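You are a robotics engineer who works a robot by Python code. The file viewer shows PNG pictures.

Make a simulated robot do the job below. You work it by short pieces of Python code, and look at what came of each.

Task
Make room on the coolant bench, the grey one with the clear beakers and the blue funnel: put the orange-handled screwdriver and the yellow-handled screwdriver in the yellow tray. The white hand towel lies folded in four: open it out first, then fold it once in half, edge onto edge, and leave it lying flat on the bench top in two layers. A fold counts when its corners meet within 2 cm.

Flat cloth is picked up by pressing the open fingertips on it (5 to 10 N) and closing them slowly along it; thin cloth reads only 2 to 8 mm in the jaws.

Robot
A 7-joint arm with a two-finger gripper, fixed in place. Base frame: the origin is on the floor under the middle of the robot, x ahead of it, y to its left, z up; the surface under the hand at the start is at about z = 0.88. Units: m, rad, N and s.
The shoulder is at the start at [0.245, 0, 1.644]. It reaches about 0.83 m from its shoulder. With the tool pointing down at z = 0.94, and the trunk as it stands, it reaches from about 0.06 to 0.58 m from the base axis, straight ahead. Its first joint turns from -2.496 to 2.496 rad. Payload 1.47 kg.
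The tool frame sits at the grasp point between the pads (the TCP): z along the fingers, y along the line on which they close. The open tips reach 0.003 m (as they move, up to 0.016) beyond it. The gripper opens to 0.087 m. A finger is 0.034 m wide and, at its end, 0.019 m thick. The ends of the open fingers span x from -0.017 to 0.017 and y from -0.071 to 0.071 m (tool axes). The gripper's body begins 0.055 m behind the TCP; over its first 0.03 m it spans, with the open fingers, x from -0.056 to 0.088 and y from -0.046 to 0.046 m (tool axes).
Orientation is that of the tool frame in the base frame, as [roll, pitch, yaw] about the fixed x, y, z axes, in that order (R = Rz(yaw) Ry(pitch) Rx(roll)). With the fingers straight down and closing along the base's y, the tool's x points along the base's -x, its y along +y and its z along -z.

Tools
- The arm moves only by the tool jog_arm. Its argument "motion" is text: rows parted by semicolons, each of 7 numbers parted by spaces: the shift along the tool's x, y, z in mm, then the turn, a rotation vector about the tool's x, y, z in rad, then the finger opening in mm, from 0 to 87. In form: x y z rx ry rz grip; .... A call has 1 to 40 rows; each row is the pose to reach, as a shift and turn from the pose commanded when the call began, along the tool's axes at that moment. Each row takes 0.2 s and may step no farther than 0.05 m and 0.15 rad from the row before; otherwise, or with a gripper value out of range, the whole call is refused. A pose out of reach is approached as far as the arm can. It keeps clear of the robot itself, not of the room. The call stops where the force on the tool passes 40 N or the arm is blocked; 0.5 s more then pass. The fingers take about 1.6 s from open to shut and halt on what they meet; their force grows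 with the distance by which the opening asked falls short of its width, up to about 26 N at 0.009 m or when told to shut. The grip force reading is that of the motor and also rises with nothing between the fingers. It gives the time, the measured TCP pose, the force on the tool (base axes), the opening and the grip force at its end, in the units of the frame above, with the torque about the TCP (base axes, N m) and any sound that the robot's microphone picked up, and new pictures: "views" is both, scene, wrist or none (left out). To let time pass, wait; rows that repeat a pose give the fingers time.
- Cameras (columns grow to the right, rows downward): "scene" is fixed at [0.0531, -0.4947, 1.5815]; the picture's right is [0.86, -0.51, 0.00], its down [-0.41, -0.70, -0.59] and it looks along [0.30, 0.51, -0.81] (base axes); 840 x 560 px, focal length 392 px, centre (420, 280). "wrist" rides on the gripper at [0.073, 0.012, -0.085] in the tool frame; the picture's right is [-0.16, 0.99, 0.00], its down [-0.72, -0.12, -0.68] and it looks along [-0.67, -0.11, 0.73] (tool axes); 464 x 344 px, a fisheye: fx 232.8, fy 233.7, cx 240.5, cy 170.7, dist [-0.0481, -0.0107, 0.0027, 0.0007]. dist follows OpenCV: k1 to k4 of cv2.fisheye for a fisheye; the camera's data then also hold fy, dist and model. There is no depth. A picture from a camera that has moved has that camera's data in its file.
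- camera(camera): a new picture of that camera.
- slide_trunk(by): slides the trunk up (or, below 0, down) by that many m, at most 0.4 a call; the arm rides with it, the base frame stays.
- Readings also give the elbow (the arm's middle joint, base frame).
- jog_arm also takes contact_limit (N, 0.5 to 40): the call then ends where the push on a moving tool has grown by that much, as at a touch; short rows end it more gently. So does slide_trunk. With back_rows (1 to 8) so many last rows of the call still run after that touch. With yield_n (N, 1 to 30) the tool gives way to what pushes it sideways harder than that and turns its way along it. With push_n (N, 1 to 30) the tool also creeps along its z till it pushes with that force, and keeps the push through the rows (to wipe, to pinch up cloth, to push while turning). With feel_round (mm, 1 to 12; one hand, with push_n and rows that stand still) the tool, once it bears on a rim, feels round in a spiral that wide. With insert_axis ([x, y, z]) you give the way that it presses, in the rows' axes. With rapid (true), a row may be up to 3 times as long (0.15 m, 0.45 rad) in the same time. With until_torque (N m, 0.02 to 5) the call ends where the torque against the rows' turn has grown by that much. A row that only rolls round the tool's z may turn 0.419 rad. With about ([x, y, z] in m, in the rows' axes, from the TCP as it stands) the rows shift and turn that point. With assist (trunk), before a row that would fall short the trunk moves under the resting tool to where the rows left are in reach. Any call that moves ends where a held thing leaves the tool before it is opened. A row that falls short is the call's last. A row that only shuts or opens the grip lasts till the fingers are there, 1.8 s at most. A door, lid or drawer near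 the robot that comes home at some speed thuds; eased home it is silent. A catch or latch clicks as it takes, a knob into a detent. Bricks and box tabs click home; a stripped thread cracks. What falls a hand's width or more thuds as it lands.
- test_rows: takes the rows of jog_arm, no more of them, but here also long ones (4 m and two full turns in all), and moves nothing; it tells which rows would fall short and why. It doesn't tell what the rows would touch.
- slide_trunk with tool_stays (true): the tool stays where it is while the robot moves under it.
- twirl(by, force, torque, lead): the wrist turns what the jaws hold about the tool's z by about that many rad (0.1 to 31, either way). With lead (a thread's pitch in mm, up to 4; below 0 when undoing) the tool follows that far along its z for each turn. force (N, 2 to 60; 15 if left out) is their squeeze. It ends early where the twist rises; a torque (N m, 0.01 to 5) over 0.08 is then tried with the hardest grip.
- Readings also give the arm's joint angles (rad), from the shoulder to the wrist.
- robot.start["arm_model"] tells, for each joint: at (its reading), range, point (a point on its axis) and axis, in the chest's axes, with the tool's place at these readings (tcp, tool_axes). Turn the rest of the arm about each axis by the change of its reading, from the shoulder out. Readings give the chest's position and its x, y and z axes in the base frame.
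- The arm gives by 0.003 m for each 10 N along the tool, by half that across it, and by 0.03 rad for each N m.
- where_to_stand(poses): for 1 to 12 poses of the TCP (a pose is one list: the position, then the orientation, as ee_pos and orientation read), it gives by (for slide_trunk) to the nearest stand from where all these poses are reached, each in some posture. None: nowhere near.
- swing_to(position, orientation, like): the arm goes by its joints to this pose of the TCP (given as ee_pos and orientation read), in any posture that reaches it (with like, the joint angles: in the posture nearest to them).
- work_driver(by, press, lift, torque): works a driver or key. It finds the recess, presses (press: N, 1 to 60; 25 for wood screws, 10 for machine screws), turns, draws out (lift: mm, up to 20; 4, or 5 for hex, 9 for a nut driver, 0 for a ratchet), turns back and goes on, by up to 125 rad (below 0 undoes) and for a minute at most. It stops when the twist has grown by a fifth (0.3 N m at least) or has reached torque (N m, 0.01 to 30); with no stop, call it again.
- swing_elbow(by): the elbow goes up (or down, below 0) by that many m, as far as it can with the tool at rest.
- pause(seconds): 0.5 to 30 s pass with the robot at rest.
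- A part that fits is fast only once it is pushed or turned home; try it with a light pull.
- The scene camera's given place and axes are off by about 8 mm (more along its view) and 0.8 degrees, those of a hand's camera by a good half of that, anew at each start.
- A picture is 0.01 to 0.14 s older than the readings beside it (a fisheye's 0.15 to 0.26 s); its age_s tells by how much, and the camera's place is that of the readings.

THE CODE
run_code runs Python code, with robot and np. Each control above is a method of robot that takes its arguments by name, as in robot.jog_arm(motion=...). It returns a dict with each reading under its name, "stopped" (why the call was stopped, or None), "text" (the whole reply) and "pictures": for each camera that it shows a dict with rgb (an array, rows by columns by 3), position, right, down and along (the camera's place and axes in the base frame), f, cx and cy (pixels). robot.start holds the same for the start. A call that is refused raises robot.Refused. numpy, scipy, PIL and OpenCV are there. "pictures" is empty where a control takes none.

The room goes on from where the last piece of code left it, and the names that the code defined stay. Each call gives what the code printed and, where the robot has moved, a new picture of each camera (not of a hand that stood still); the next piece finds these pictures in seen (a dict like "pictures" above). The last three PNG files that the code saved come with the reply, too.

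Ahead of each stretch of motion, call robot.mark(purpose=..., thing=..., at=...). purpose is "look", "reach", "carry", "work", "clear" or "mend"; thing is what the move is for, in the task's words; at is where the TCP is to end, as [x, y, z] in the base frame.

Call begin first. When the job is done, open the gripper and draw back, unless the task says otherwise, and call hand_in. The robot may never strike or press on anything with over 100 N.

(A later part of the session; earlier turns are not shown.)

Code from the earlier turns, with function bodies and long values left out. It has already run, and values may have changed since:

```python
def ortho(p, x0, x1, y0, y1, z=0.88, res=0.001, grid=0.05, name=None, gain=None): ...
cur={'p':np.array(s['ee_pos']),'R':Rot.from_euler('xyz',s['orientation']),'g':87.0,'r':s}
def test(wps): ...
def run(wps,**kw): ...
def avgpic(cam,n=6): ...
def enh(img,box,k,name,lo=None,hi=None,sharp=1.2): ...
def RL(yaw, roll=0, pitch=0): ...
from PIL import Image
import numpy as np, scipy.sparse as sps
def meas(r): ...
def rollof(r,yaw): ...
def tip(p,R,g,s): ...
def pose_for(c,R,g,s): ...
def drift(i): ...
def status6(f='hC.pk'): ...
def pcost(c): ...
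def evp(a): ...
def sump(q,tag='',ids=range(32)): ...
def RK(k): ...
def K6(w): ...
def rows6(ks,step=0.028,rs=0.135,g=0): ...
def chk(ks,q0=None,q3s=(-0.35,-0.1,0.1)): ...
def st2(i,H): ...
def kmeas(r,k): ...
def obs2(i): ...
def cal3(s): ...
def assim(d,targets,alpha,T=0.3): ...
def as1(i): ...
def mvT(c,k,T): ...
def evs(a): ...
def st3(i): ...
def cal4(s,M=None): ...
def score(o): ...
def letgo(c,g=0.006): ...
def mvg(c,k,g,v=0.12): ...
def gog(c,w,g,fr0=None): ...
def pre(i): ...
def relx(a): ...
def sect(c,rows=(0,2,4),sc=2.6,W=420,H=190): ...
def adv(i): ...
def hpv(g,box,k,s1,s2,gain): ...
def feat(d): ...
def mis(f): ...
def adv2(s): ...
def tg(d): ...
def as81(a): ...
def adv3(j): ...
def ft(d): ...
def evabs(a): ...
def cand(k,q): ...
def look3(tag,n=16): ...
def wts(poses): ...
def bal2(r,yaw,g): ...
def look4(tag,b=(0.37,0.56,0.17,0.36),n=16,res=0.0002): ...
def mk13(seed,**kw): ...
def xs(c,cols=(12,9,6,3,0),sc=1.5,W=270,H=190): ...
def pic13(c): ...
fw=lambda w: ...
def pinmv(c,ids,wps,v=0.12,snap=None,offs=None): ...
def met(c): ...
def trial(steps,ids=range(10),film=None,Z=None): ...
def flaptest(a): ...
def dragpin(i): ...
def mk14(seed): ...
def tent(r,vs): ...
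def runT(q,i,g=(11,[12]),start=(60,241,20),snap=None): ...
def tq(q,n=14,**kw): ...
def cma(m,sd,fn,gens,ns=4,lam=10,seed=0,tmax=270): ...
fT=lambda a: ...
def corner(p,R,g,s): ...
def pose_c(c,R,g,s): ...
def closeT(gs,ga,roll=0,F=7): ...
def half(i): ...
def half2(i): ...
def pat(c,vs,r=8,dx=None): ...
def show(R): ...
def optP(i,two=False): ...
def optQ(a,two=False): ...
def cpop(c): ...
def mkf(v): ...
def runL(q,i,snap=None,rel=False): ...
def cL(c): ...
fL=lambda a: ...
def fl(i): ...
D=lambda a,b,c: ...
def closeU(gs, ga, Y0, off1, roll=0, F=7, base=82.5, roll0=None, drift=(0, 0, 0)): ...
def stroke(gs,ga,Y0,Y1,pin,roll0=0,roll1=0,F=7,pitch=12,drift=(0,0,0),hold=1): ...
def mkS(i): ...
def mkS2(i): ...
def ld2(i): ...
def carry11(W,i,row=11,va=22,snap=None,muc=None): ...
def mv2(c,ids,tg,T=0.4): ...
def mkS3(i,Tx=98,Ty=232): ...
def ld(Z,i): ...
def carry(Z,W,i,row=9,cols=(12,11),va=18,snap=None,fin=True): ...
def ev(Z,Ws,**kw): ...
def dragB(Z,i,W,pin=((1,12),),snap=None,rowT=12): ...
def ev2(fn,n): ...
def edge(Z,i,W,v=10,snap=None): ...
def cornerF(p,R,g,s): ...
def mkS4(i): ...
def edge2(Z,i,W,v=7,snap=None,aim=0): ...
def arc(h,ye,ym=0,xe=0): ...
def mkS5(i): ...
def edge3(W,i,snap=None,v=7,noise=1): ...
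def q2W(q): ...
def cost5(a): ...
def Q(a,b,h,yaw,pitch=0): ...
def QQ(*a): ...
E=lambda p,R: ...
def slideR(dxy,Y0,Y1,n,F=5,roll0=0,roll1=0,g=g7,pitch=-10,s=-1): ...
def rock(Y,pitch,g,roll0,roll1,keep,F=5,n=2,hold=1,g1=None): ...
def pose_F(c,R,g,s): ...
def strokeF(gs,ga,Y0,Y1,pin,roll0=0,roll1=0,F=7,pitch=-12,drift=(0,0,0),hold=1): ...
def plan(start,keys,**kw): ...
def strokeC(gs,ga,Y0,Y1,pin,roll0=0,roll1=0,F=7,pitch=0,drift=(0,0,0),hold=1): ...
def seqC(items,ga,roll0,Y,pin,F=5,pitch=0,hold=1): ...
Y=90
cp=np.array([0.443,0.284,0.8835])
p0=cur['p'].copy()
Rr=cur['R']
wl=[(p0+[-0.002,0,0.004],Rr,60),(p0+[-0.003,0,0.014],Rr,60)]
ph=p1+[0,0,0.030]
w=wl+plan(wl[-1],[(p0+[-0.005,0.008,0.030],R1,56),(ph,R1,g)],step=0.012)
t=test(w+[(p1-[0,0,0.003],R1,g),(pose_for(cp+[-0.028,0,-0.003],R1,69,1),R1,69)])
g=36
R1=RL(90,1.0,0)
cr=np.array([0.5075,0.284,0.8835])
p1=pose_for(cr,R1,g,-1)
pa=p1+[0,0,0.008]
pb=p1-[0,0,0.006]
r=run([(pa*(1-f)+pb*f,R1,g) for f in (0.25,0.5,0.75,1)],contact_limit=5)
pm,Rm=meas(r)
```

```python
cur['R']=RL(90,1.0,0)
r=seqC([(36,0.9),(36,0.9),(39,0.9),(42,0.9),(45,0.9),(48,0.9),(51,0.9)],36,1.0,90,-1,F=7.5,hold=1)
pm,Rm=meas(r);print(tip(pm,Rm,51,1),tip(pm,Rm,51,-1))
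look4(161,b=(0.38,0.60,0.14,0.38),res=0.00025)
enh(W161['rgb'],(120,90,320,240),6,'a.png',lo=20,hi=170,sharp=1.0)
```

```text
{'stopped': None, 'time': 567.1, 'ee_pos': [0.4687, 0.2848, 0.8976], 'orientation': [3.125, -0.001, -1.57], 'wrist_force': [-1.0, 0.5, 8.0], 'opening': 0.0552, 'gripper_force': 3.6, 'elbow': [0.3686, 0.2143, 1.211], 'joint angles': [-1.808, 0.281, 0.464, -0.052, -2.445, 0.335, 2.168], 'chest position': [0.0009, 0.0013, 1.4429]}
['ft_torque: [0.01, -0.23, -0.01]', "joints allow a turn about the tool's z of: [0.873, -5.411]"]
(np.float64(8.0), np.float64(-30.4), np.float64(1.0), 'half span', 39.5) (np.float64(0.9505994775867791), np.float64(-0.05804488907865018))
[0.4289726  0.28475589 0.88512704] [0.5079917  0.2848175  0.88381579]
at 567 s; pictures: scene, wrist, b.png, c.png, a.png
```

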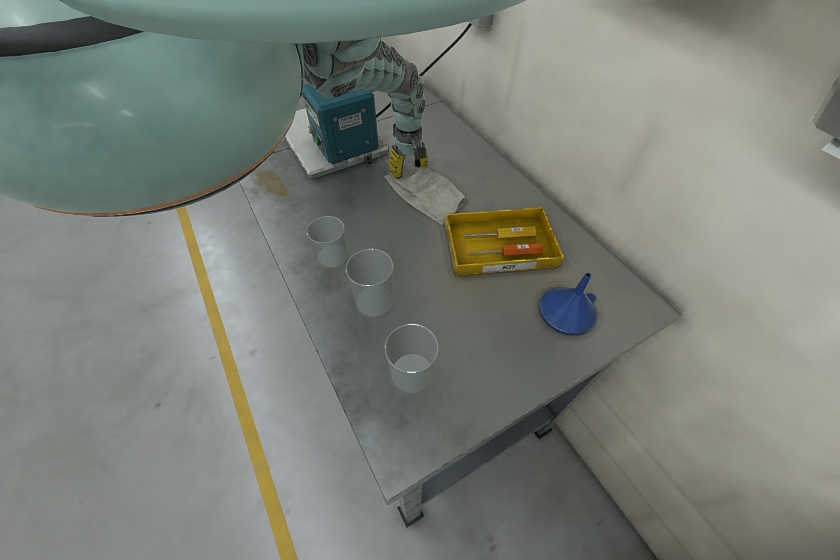

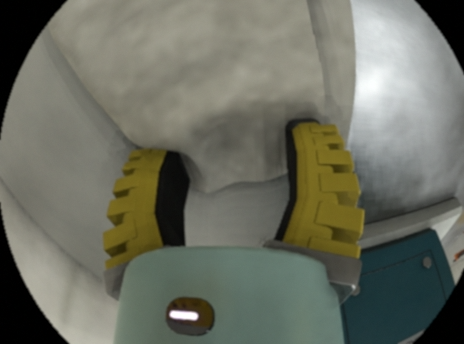

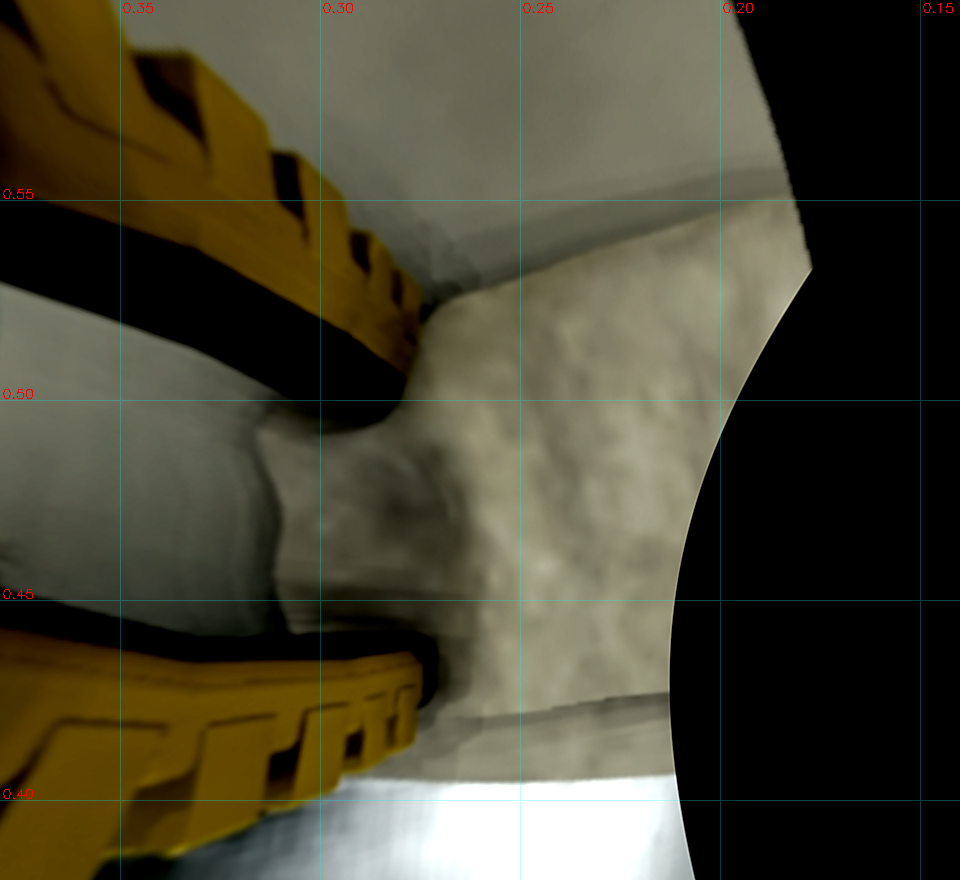

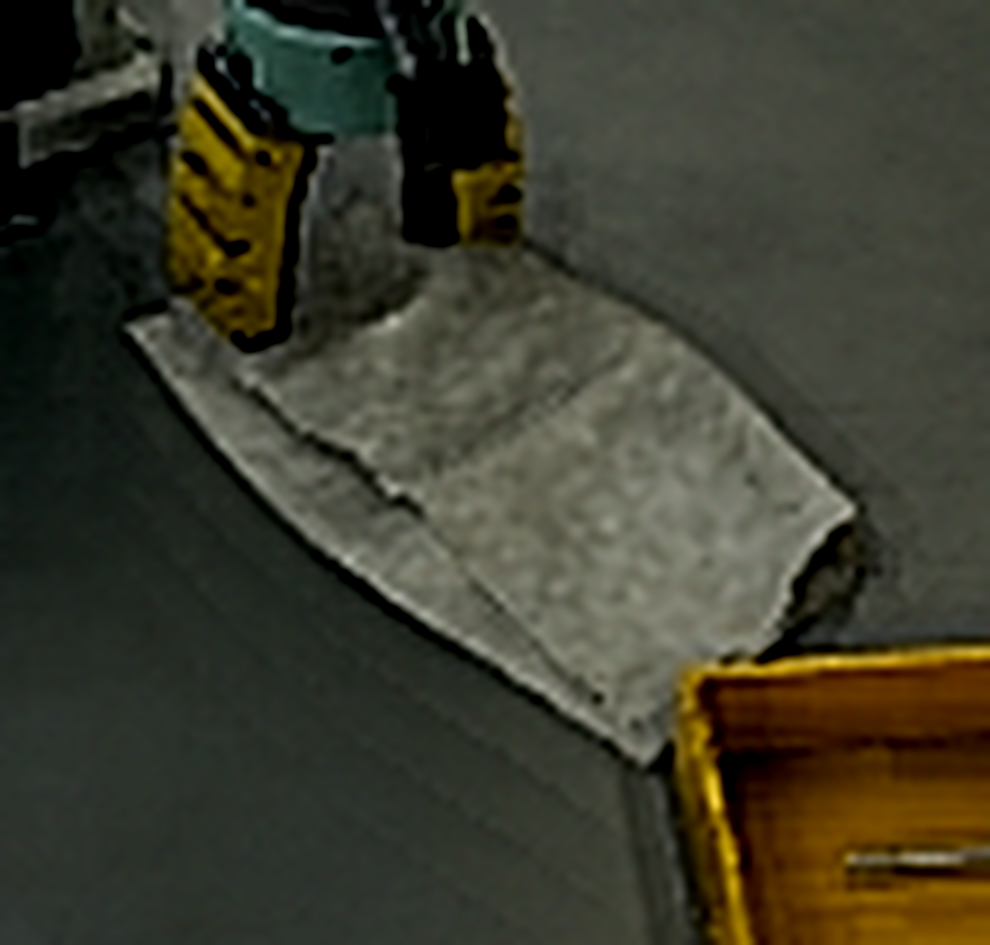

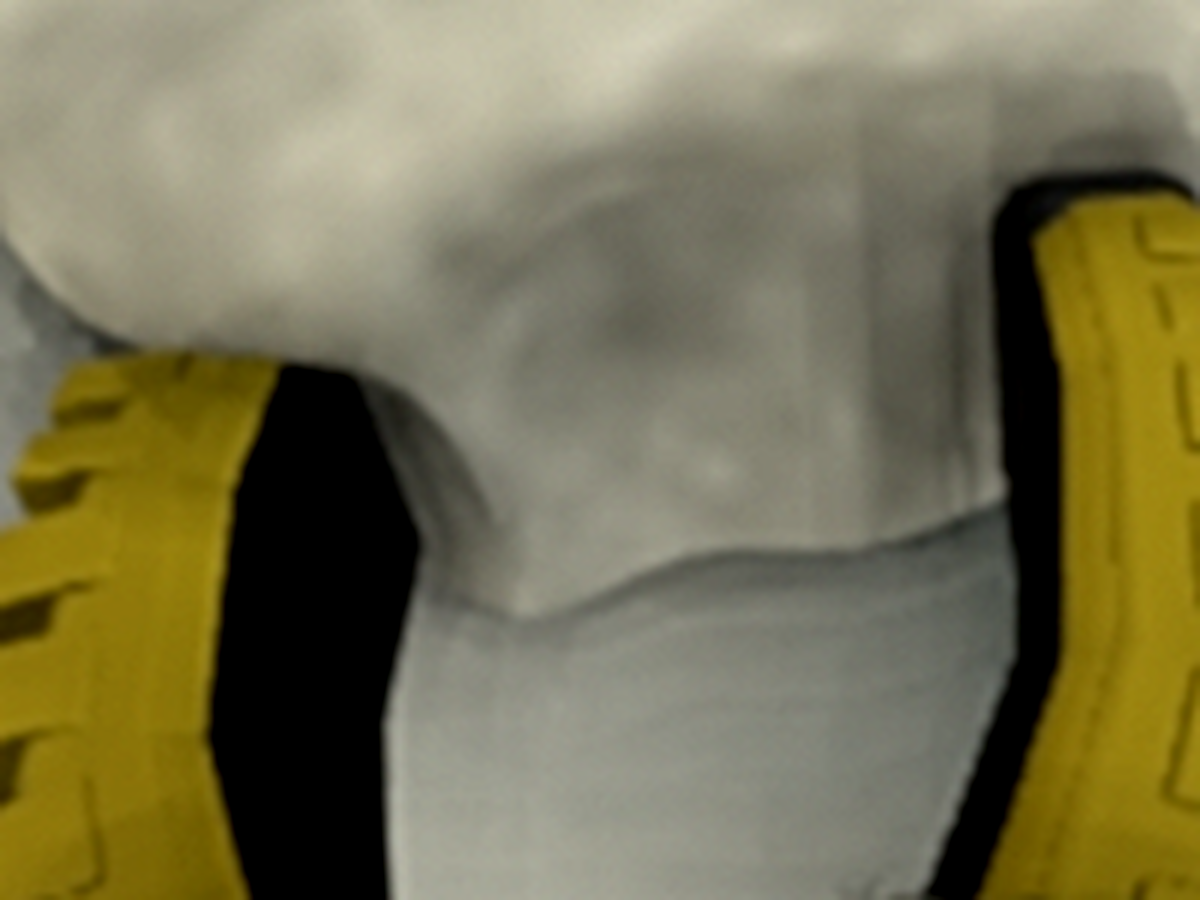

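```python
cur['R']=RL(90,0.9,0)
r=seqC([(54,0.7),(57,0.6),(60,0.5),(63,0.5),(66,0.5)],51,0.9,90,-1,F=7.5,hold=1)
pm,Rm=meas(r);print(tip(pm,Rm,66,1),tip(pm,Rm,66,-1))
look4(162,b=(0.38,0.60,0.14,0.38),res=0.00025)
Image.fromarray(ortho(S162,0.37,0.60,0.02,0.34,z=0.885,res=0.0003,gain=(30,170))).save('a.png')
```

```text
{'stopped': None, 'time': 569.3, 'ee_pos': [0.4599, 0.2851, 0.8948], 'orientation': [3.138, -0.002, -1.568], 'wrist_force': [-1.1, -0.6, 8.0], 'opening': 0.0698, 'gripper_force': 2.9, 'elbow': [0.3615, 0.2184, 1.2185], 'joint angles': [-1.847, 0.291, 0.469, -0.073, -2.45, 0.318, 2.155], 'chest position': [0.0008, 0.0012, 1.4429]}
['ft_torque: [-0.02, -0.09, -0.05]', "joints allow a turn about the tool's z of: [0.873, -5.585]"]
(np.float64(8.0), np.float64(-12.6), np.float64(1.1), 'half span', 47.2) (np.float64(0.20552220760010406), np.float64(-0.11516589988072239))
[0.41262556 0.28494867 0.8852324 ] [0.50710458 0.28521219 0.88489297]
at 569 s; pictures: scene, wrist, b.png, c.png, a.png
```

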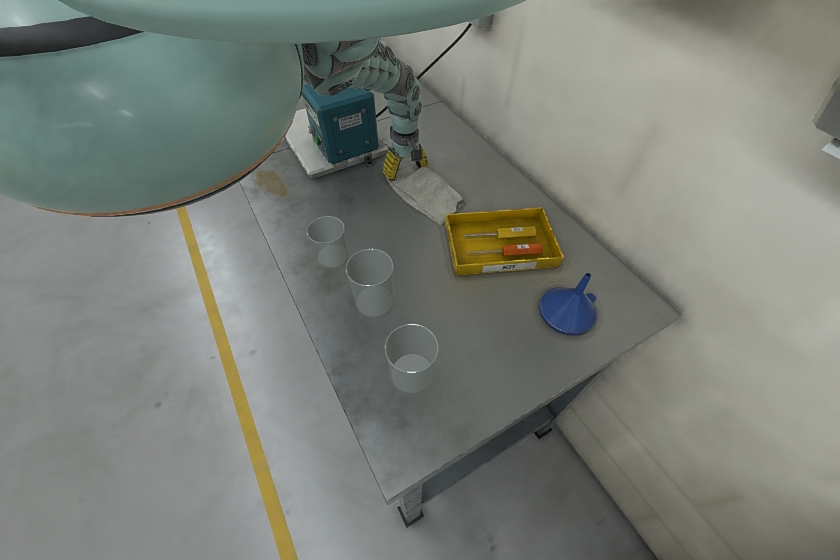

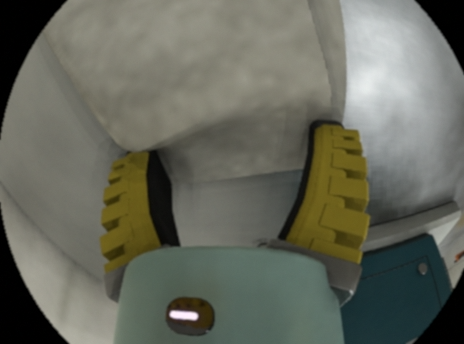

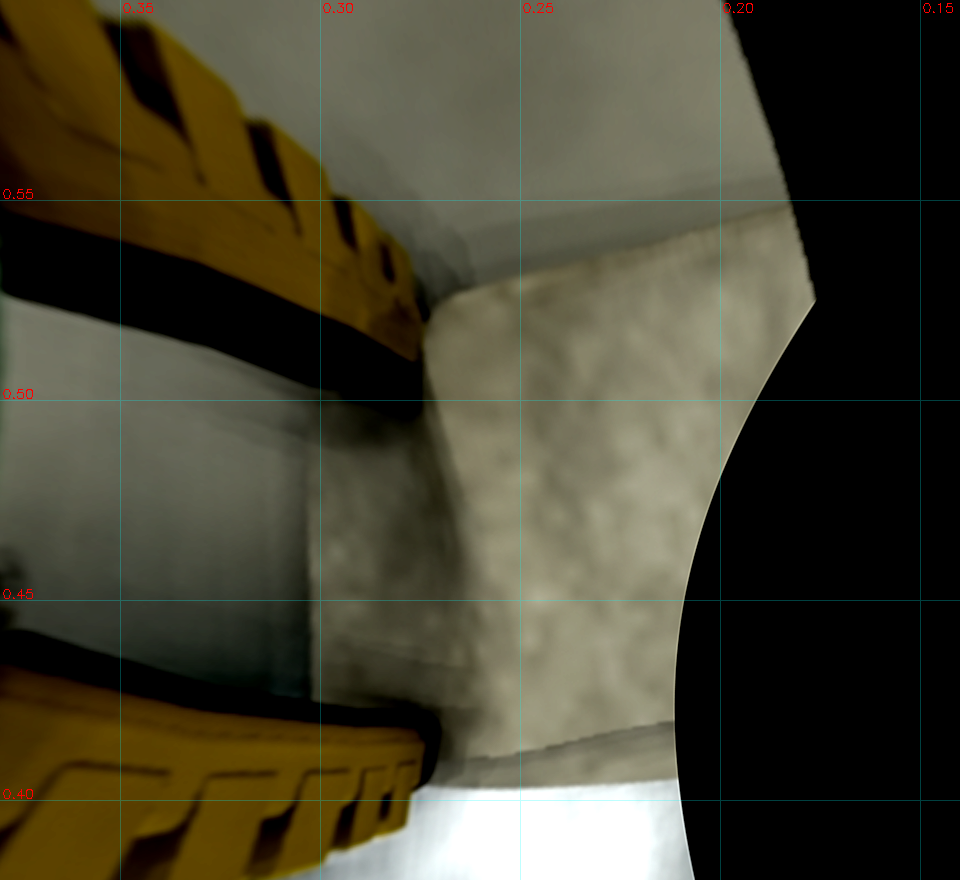

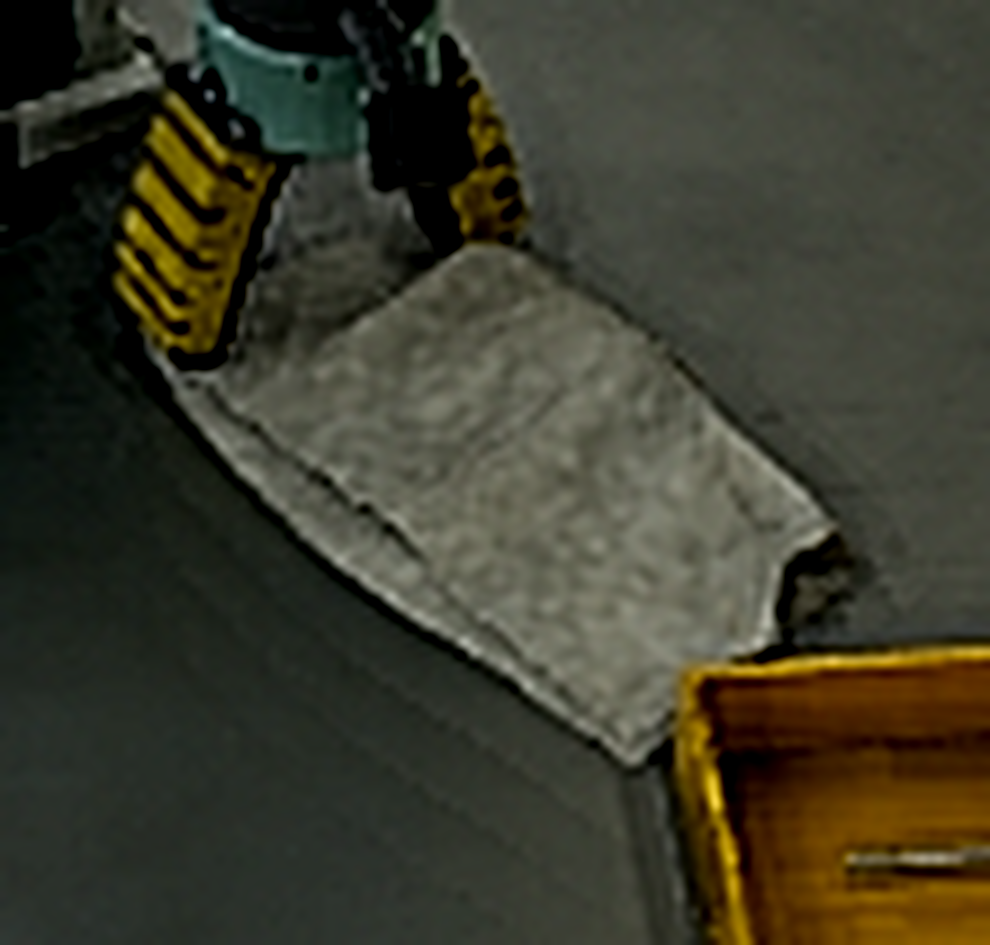

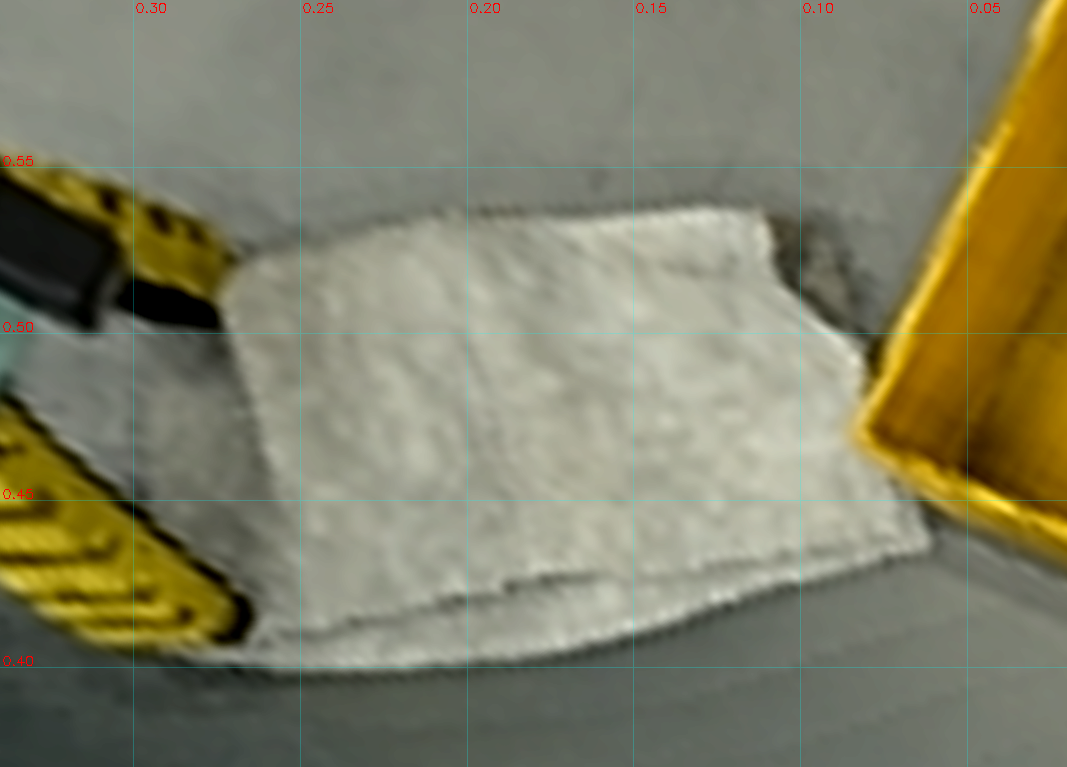

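```python
robot.mark(purpose='work',thing='white hand towel',at=[0.475,0.245,0.935])
p0=cur['p'].copy();Rr=cur['R']
wl=[(p0+[-0.001,0,0.004],Rr,70),(p0+[-0.001,0,0.016],Rr,70)]
R1=RL(95,0,0);ph=np.array([0.478,0.245,0.936])
w=wl+plan(wl[-1],[(p0+[0.002,-0.004,0.036],RL(91,0,0),68),(ph,R1,60)],step=0.015)
t=test(w);print(len(w),t)
if t.startswith('every'):
    r=run(w)
    look4(163,b=(0.38,0.60,0.10,0.34),res=0.00025)
    Image.fromarray(ortho(S163,0.37,0.60,0.02,0.34,z=0.885,res=0.0003,gain=(30,170))).save('a.png')
```

```text
8 every row is in reach
{'stopped': None, 'time': 571.3, 'ee_pos': [0.4754, 0.2441, 0.9328], 'orientation': [3.129, 0.0, -1.487], 'wrist_force': [-0.2, 0.5, -0.3], 'opening': 0.0627, 'gripper_force': 2.9, 'elbow': [0.3779, 0.2162, 1.2656], 'joint angles': [-1.909, 0.4, 0.642, -0.183, -2.625, 0.269, 1.752], 'chest position': [-0.0001, 0.0003, 1.4385]}
['ft_torque: [0.01, -0.02, -0.02]', "joints allow a turn about the tool's z of: [1.222, -4.712]"]
at 571 s; pictures: scene, wrist, b.png, c.png, a.png
```

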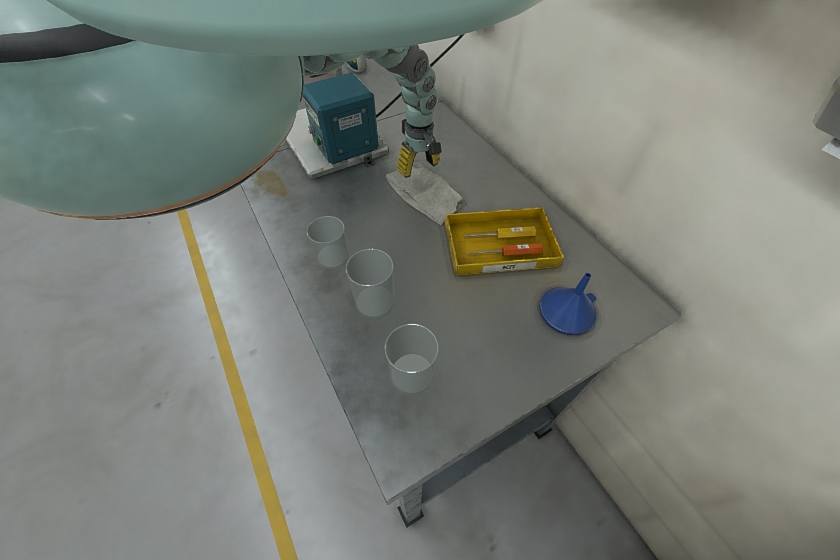

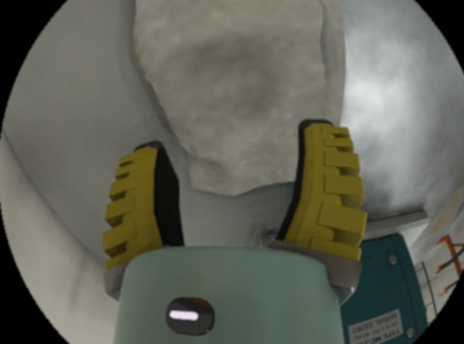

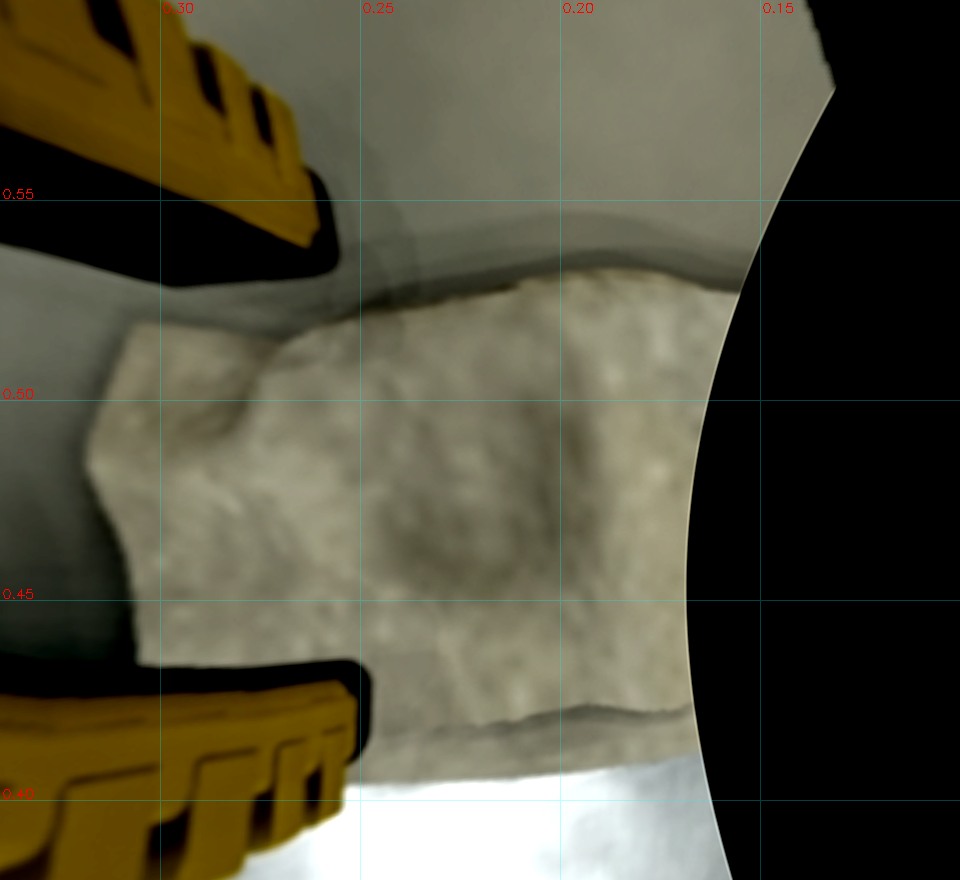

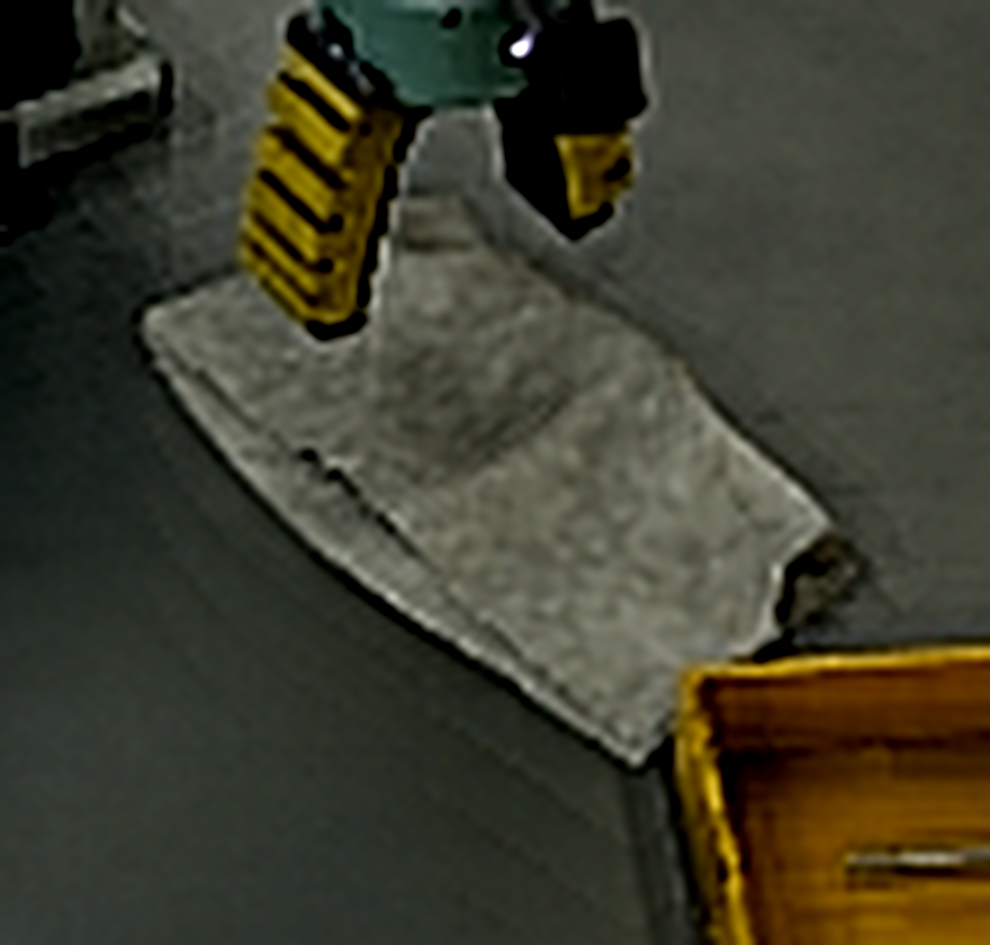

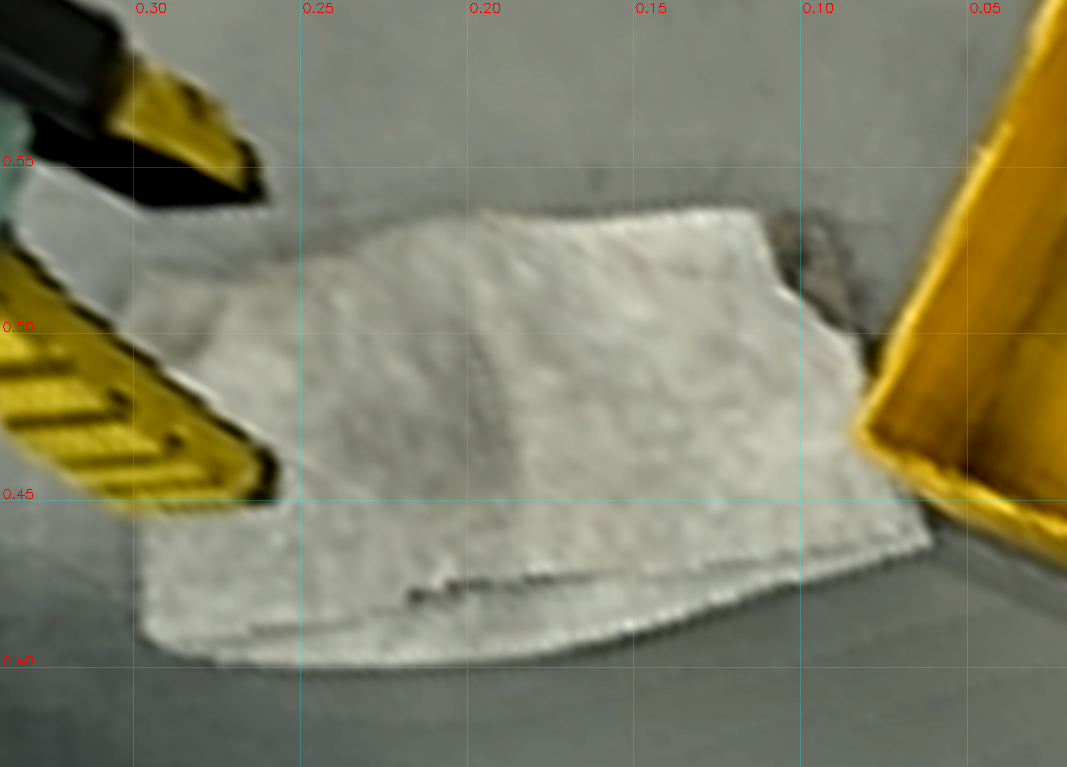

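```python
Sz=avgpic('scene',40)
enh(Sz['rgb'],(380,165,410,195),30,'a.png',lo=50,hi=220,sharp=1.0)
enh(Sz['rgb'],(428,190,472,232),22,'b.png',lo=40,hi=220,sharp=1.0)
enh(W163['rgb'],(280,80,400,220),7,'c.png',lo=40,hi=220,sharp=1.0)
```

```text
at 571 s; pictures: a.png, b.png, c.png
```

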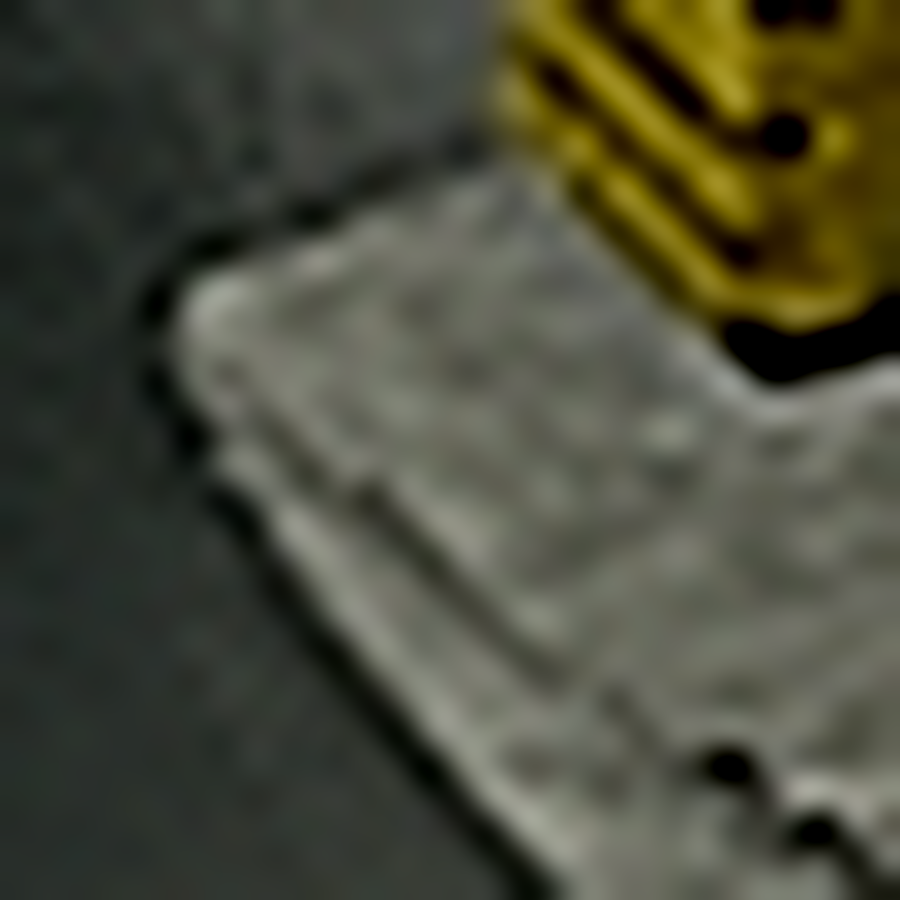

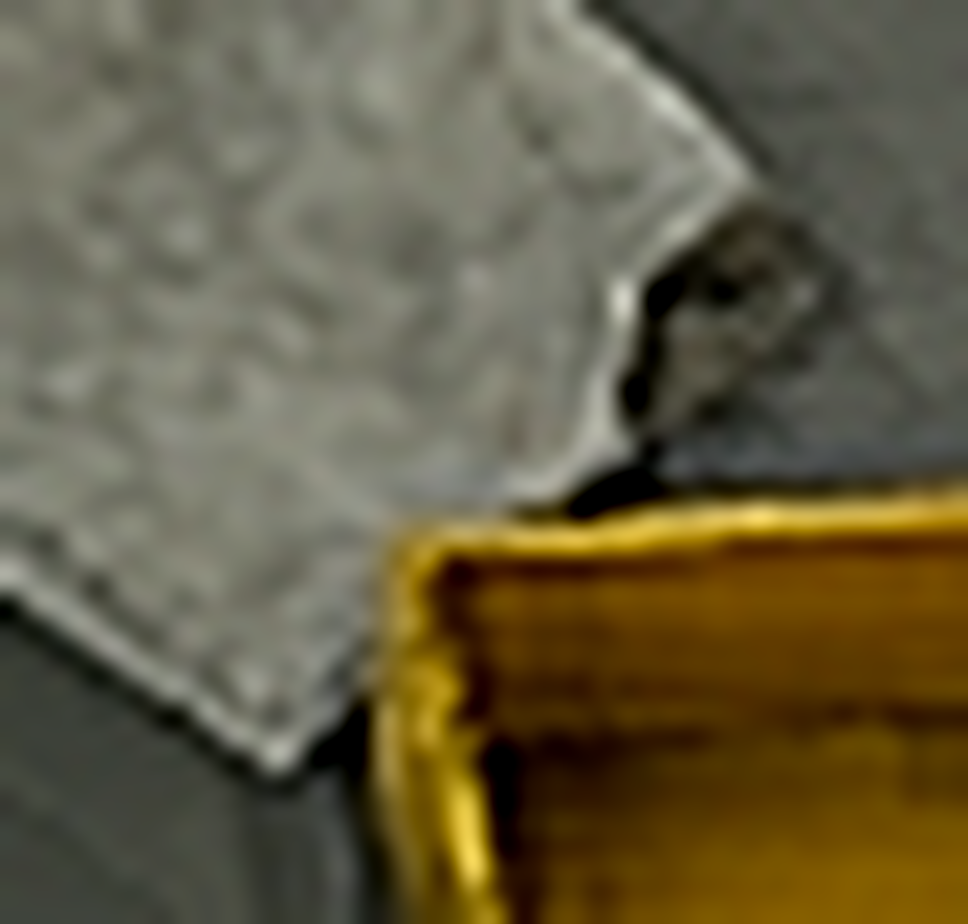

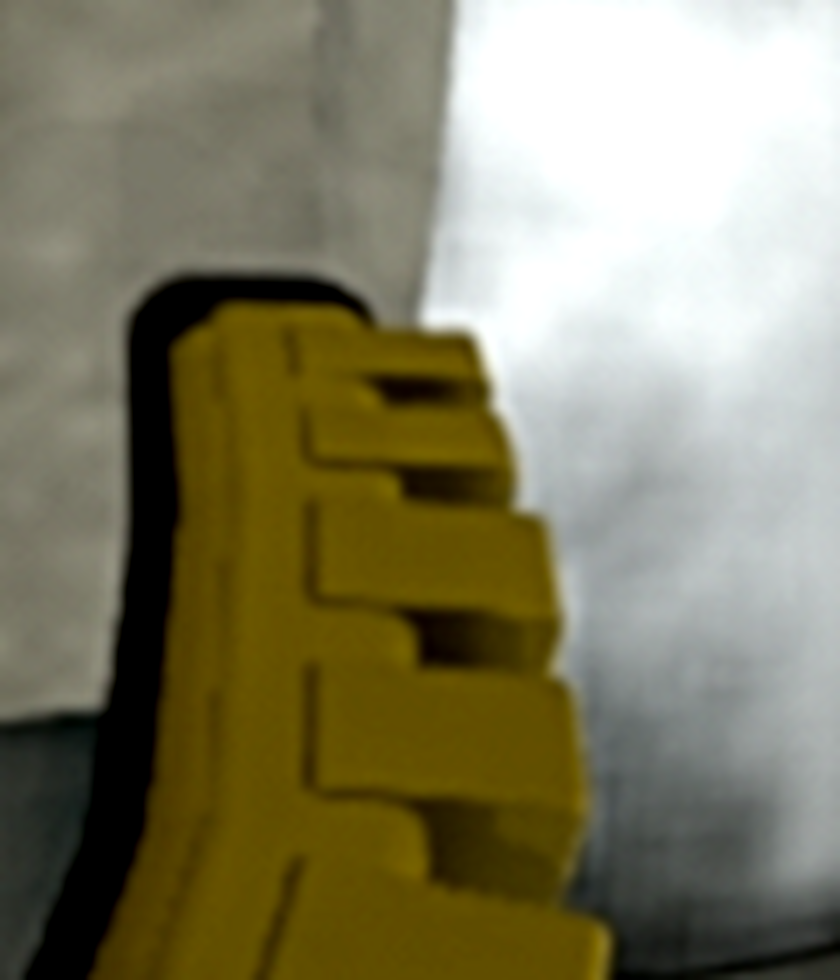

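```python
Y=96;g=46;R1=RL(Y,0.8,0);cr=np.array([0.512,0.214,0.8835]);p1=pose_for(cr,R1,g,-1);print(p1,tip(p1,R1,g,1))
robot.mark(purpose='work',thing='white hand towel',at=[float(v) for v in p1])
pa=p1+[0.002,0,0.007];pb=p1-[0,0,0.006]
w=[(0.5*(cur['p']+p1+[0.009,0,0.030]),R1,52),(p1+[0.009,0,0.028],R1,g),(p1+[0.009,0,0.021],R1,g),(p1+[0.007,0,0.015],R1,g),(p1+[0.004,0,0.010],R1,g),(pa,R1,g)]
t=test(w+[(pb,R1,g),(pose_for(cr-[0,0,0.003],R1,66,-1),R1,66)]);print(t)
if t.startswith('every'):
    r=run(w)
    r=run([(pa*(1-f)+pb*f,R1,g) for f in (0.25,0.5,0.75,1)],contact_limit=5)
    print(r['ee_pos'],bal2(r,Y,g),rollof(r,Y));pm,Rm=meas(r);print(tip(pm,Rm,g,1),tip(pm,Rm,g,-1))
    look4(164,b=(0.38,0.60,0.10,0.34),res=0.00025)
    Image.fromarray(ortho(S164,0.37,0.60,0.02,0.34,z=0.885,res=0.0003,gain=(30,170))).save('a.png')
```

```text
[0.47546036 0.21015953 0.8980158 ] [0.43853188 0.20627819 0.88453153]
every row is in reach
{'stopped': None, 'time': 573.0, 'ee_pos': [0.4796, 0.2091, 0.9054], 'orientation': [3.131, 0.0, -1.466], 'wrist_force': [-0.6, -0.3, 0.1], 'opening': 0.0482, 'gripper_force': 4.5, 'elbow': [0.4068, 0.201, 1.2592], 'joint angles': [-1.653, 0.426, 0.564, -0.239, -2.62, 0.187, 1.552], 'chest position': [-0.0001, 0.0003, 1.4387]}
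['ft_torque: [0.01, 0.01, 0.03]', "joints allow a turn about the tool's z of: [1.396, -4.538]"]
{'stopped': "stopped in row 4: the force on the tool changed by as much as was asked; the commanded pose now lies on the row's line, as far along as the tool got", 'time': 574.3, 'ee_pos': [0.4784, 0.2094, 0.8976], 'orientation': [3.13, 0.0, -1.463], 'wrist_force': [-0.1, 0.2, 0.8], 'opening': 0.0482, 'gripper_force': 4.3, 'elbow': [0.4061, 0.2028, 1.2517], 'joint angles': [-1.628, 0.415, 0.536, -0.234, -2.574, 0.185, 1.545], 'chest position': [-0.0, 0.0003, 1.439]}
['ft_torque: [0.02, 0.01, -0.01]', "joints allow a turn about the tool's z of: [1.396, -4.538]", "stopped in row 4: the force on the tool changed by as much as was asked; the commanded pose now lies on the row's line, as far along as the tool got"]
[0.4784, 0.2094, 0.8976] (np.float64(0.8), np.float64(8.4), np.float64(0.1), 'half span', 36.9) (np.float64(0.6641921035959947), np.float64(-0.002043441060099713))
[0.44151551 0.20540852 0.88402776] [0.51496175 0.21335656 0.88317132]
at 574 s; pictures: scene, wrist, b.png, c.png, a.png
```

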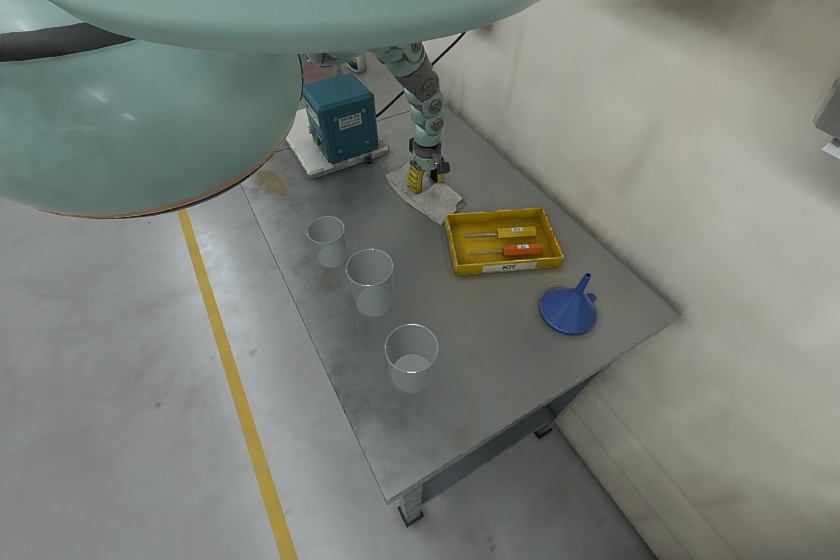

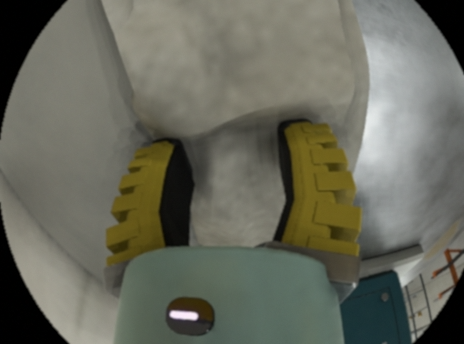

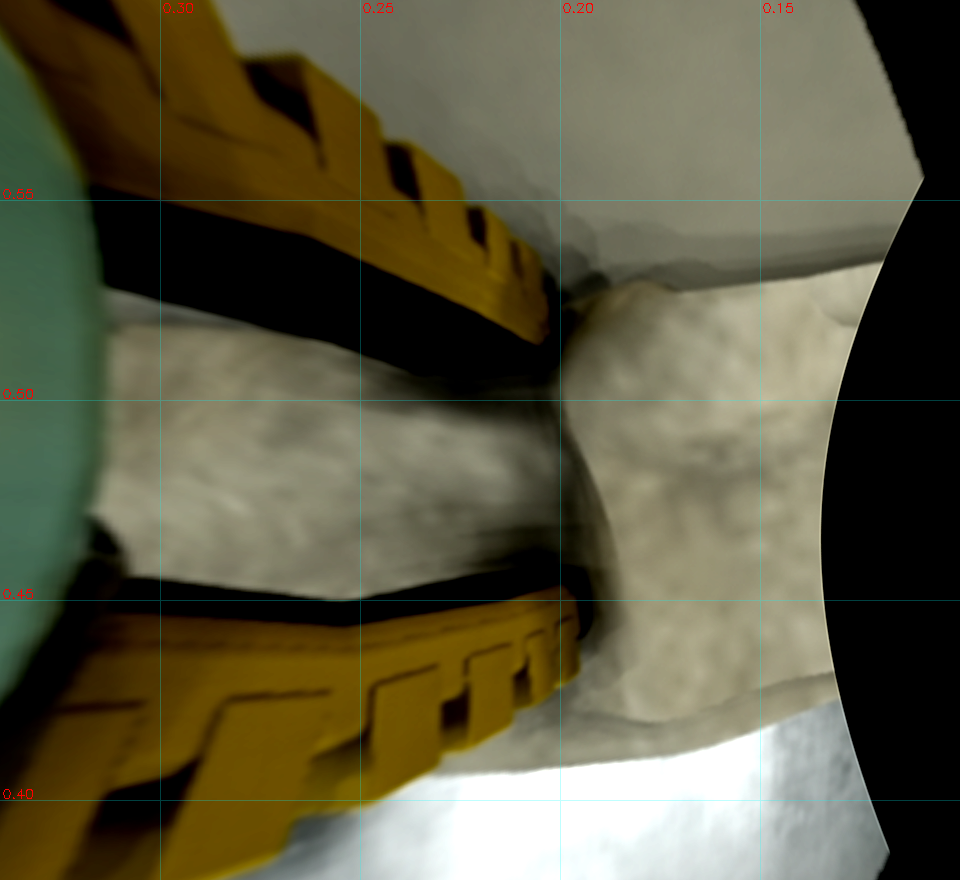

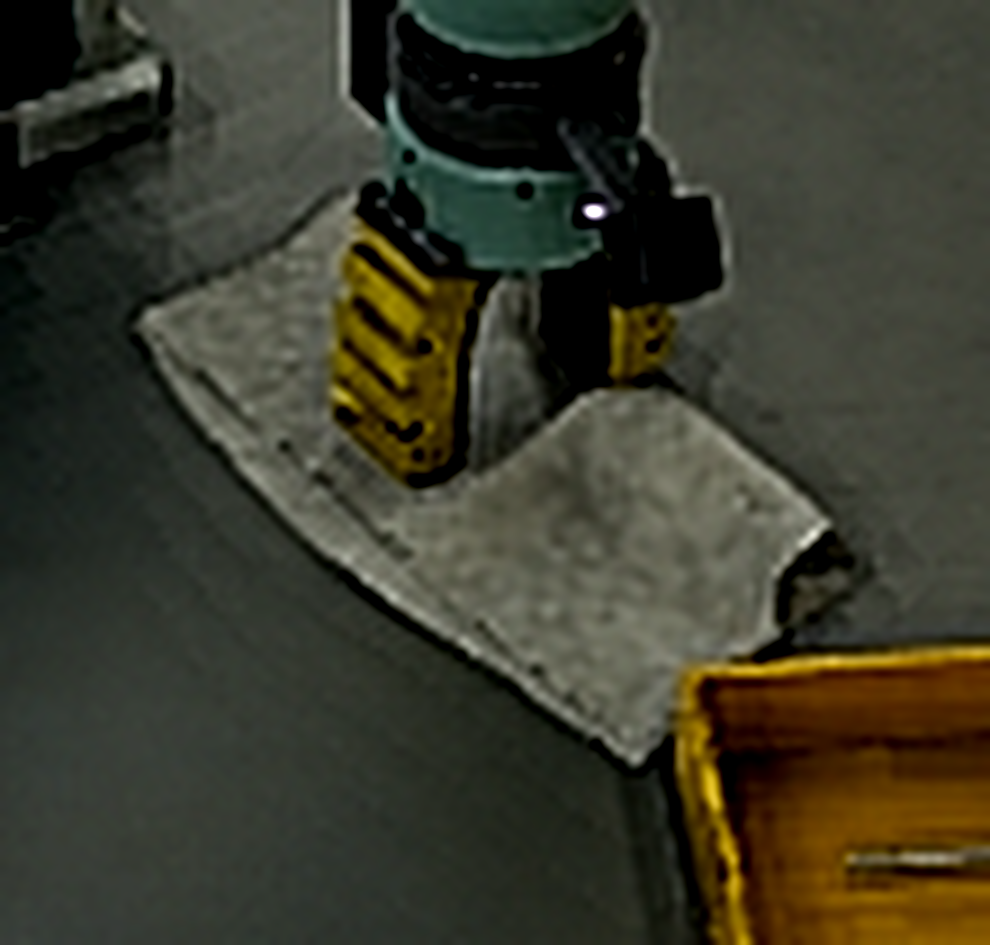

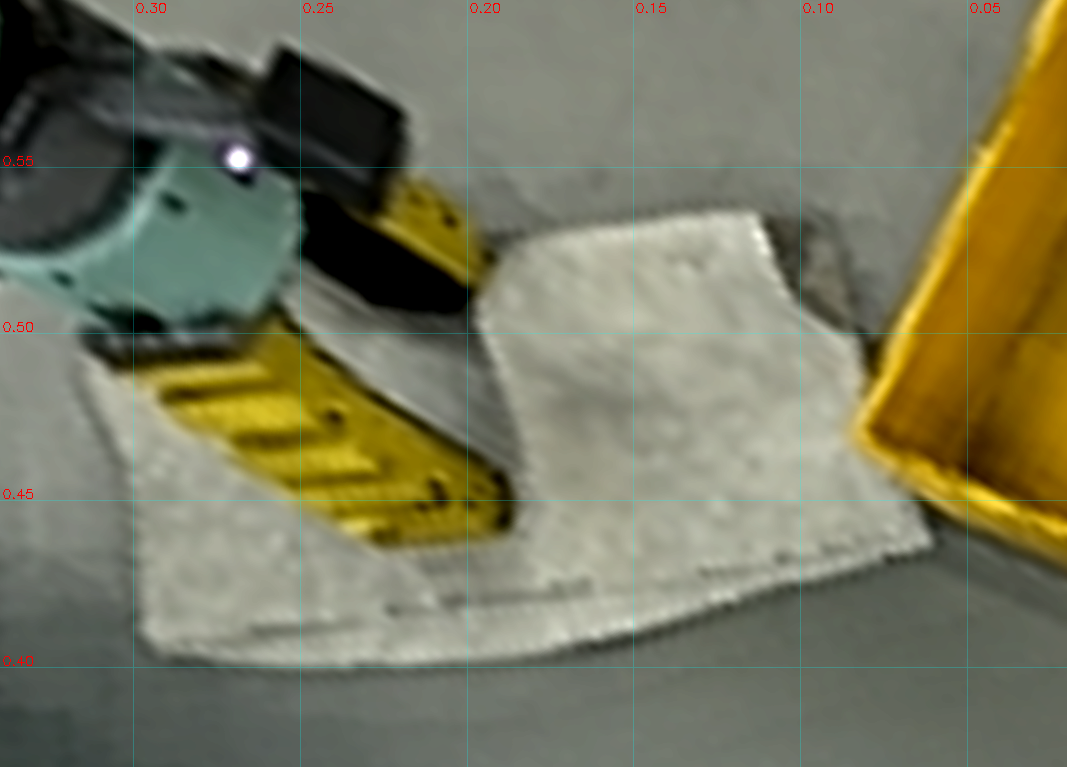

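```python
cur['R']=RL(Y,0.8,0)
r=seqC([(46,1.2),(46,1.2),(46,1.2)],46,0.8,Y,-1,F=7.5,hold=0)
off=bal2(r,Y,46)[1];rl=1.2+(0.6 if off>-8 else 0)
cur['R']=RL(Y,1.2,0)
r=seqC([(49,rl),(52,rl),(55,rl-0.1),(58,rl-0.2)],46,1.2,Y,-1,F=7.5,hold=1)
pm,Rm=meas(r);print(tip(pm,Rm,58,1),tip(pm,Rm,58,-1))
look4(165,b=(0.38,0.60,0.10,0.34),res=0.00025)
Image.fromarray(ortho(S165,0.37,0.60,0.02,0.34,z=0.885,res=0.0003,gain=(30,170))).save('a.png')
```

```text
{'stopped': None, 'time': 575.1, 'ee_pos': [0.4789, 0.2097, 0.8973], 'orientation': [3.134, -0.001, -1.465], 'wrist_force': [-1.3, 0.1, 5.5], 'opening': 0.0482, 'gripper_force': 4.3, 'elbow': [0.4068, 0.2054, 1.2519], 'joint angles': [-1.625, 0.414, 0.532, -0.234, -2.571, 0.187, 1.546], 'chest position': [-0.0003, -0.0011, 1.4399]}
['ft_torque: [0.03, 0.04, -0.06]', "joints allow a turn about the tool's z of: [1.396, -4.712]"]
(np.float64(5.5), np.float64(3.4), np.float64(1.3), 'half span', 36.9) (np.float64(0.4349608929340981), np.float64(-0.057762418427538424))
{'stopped': None, 'time': 576.4, 'ee_pos': [0.4743, 0.2096, 0.8963], 'orientation': [3.124, 0.003, -1.467], 'wrist_force': [0.4, 0.2, 8.4], 'opening': 0.0596, 'gripper_force': 3.9, 'elbow': [0.4051, 0.2036, 1.2511], 'joint angles': [-1.623, 0.417, 0.531, -0.241, -2.562, 0.182, 1.536], 'chest position': [-0.0001, -0.001, 1.4399]}
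['ft_torque: [0.01, -0.28, 0.02]', "joints allow a turn about the tool's z of: [1.396, -4.538]"]
(np.float64(8.4), np.float64(-32.7), np.float64(-0.4), 'half span', 43.1) (np.float64(1.0077736759177969), np.float64(0.17279116203941416))
[0.43121072 0.20514433 0.88536781] [0.51697284 0.21408281 0.88385071]
at 576 s; pictures: scene, wrist, b.png, c.png, a.png
```

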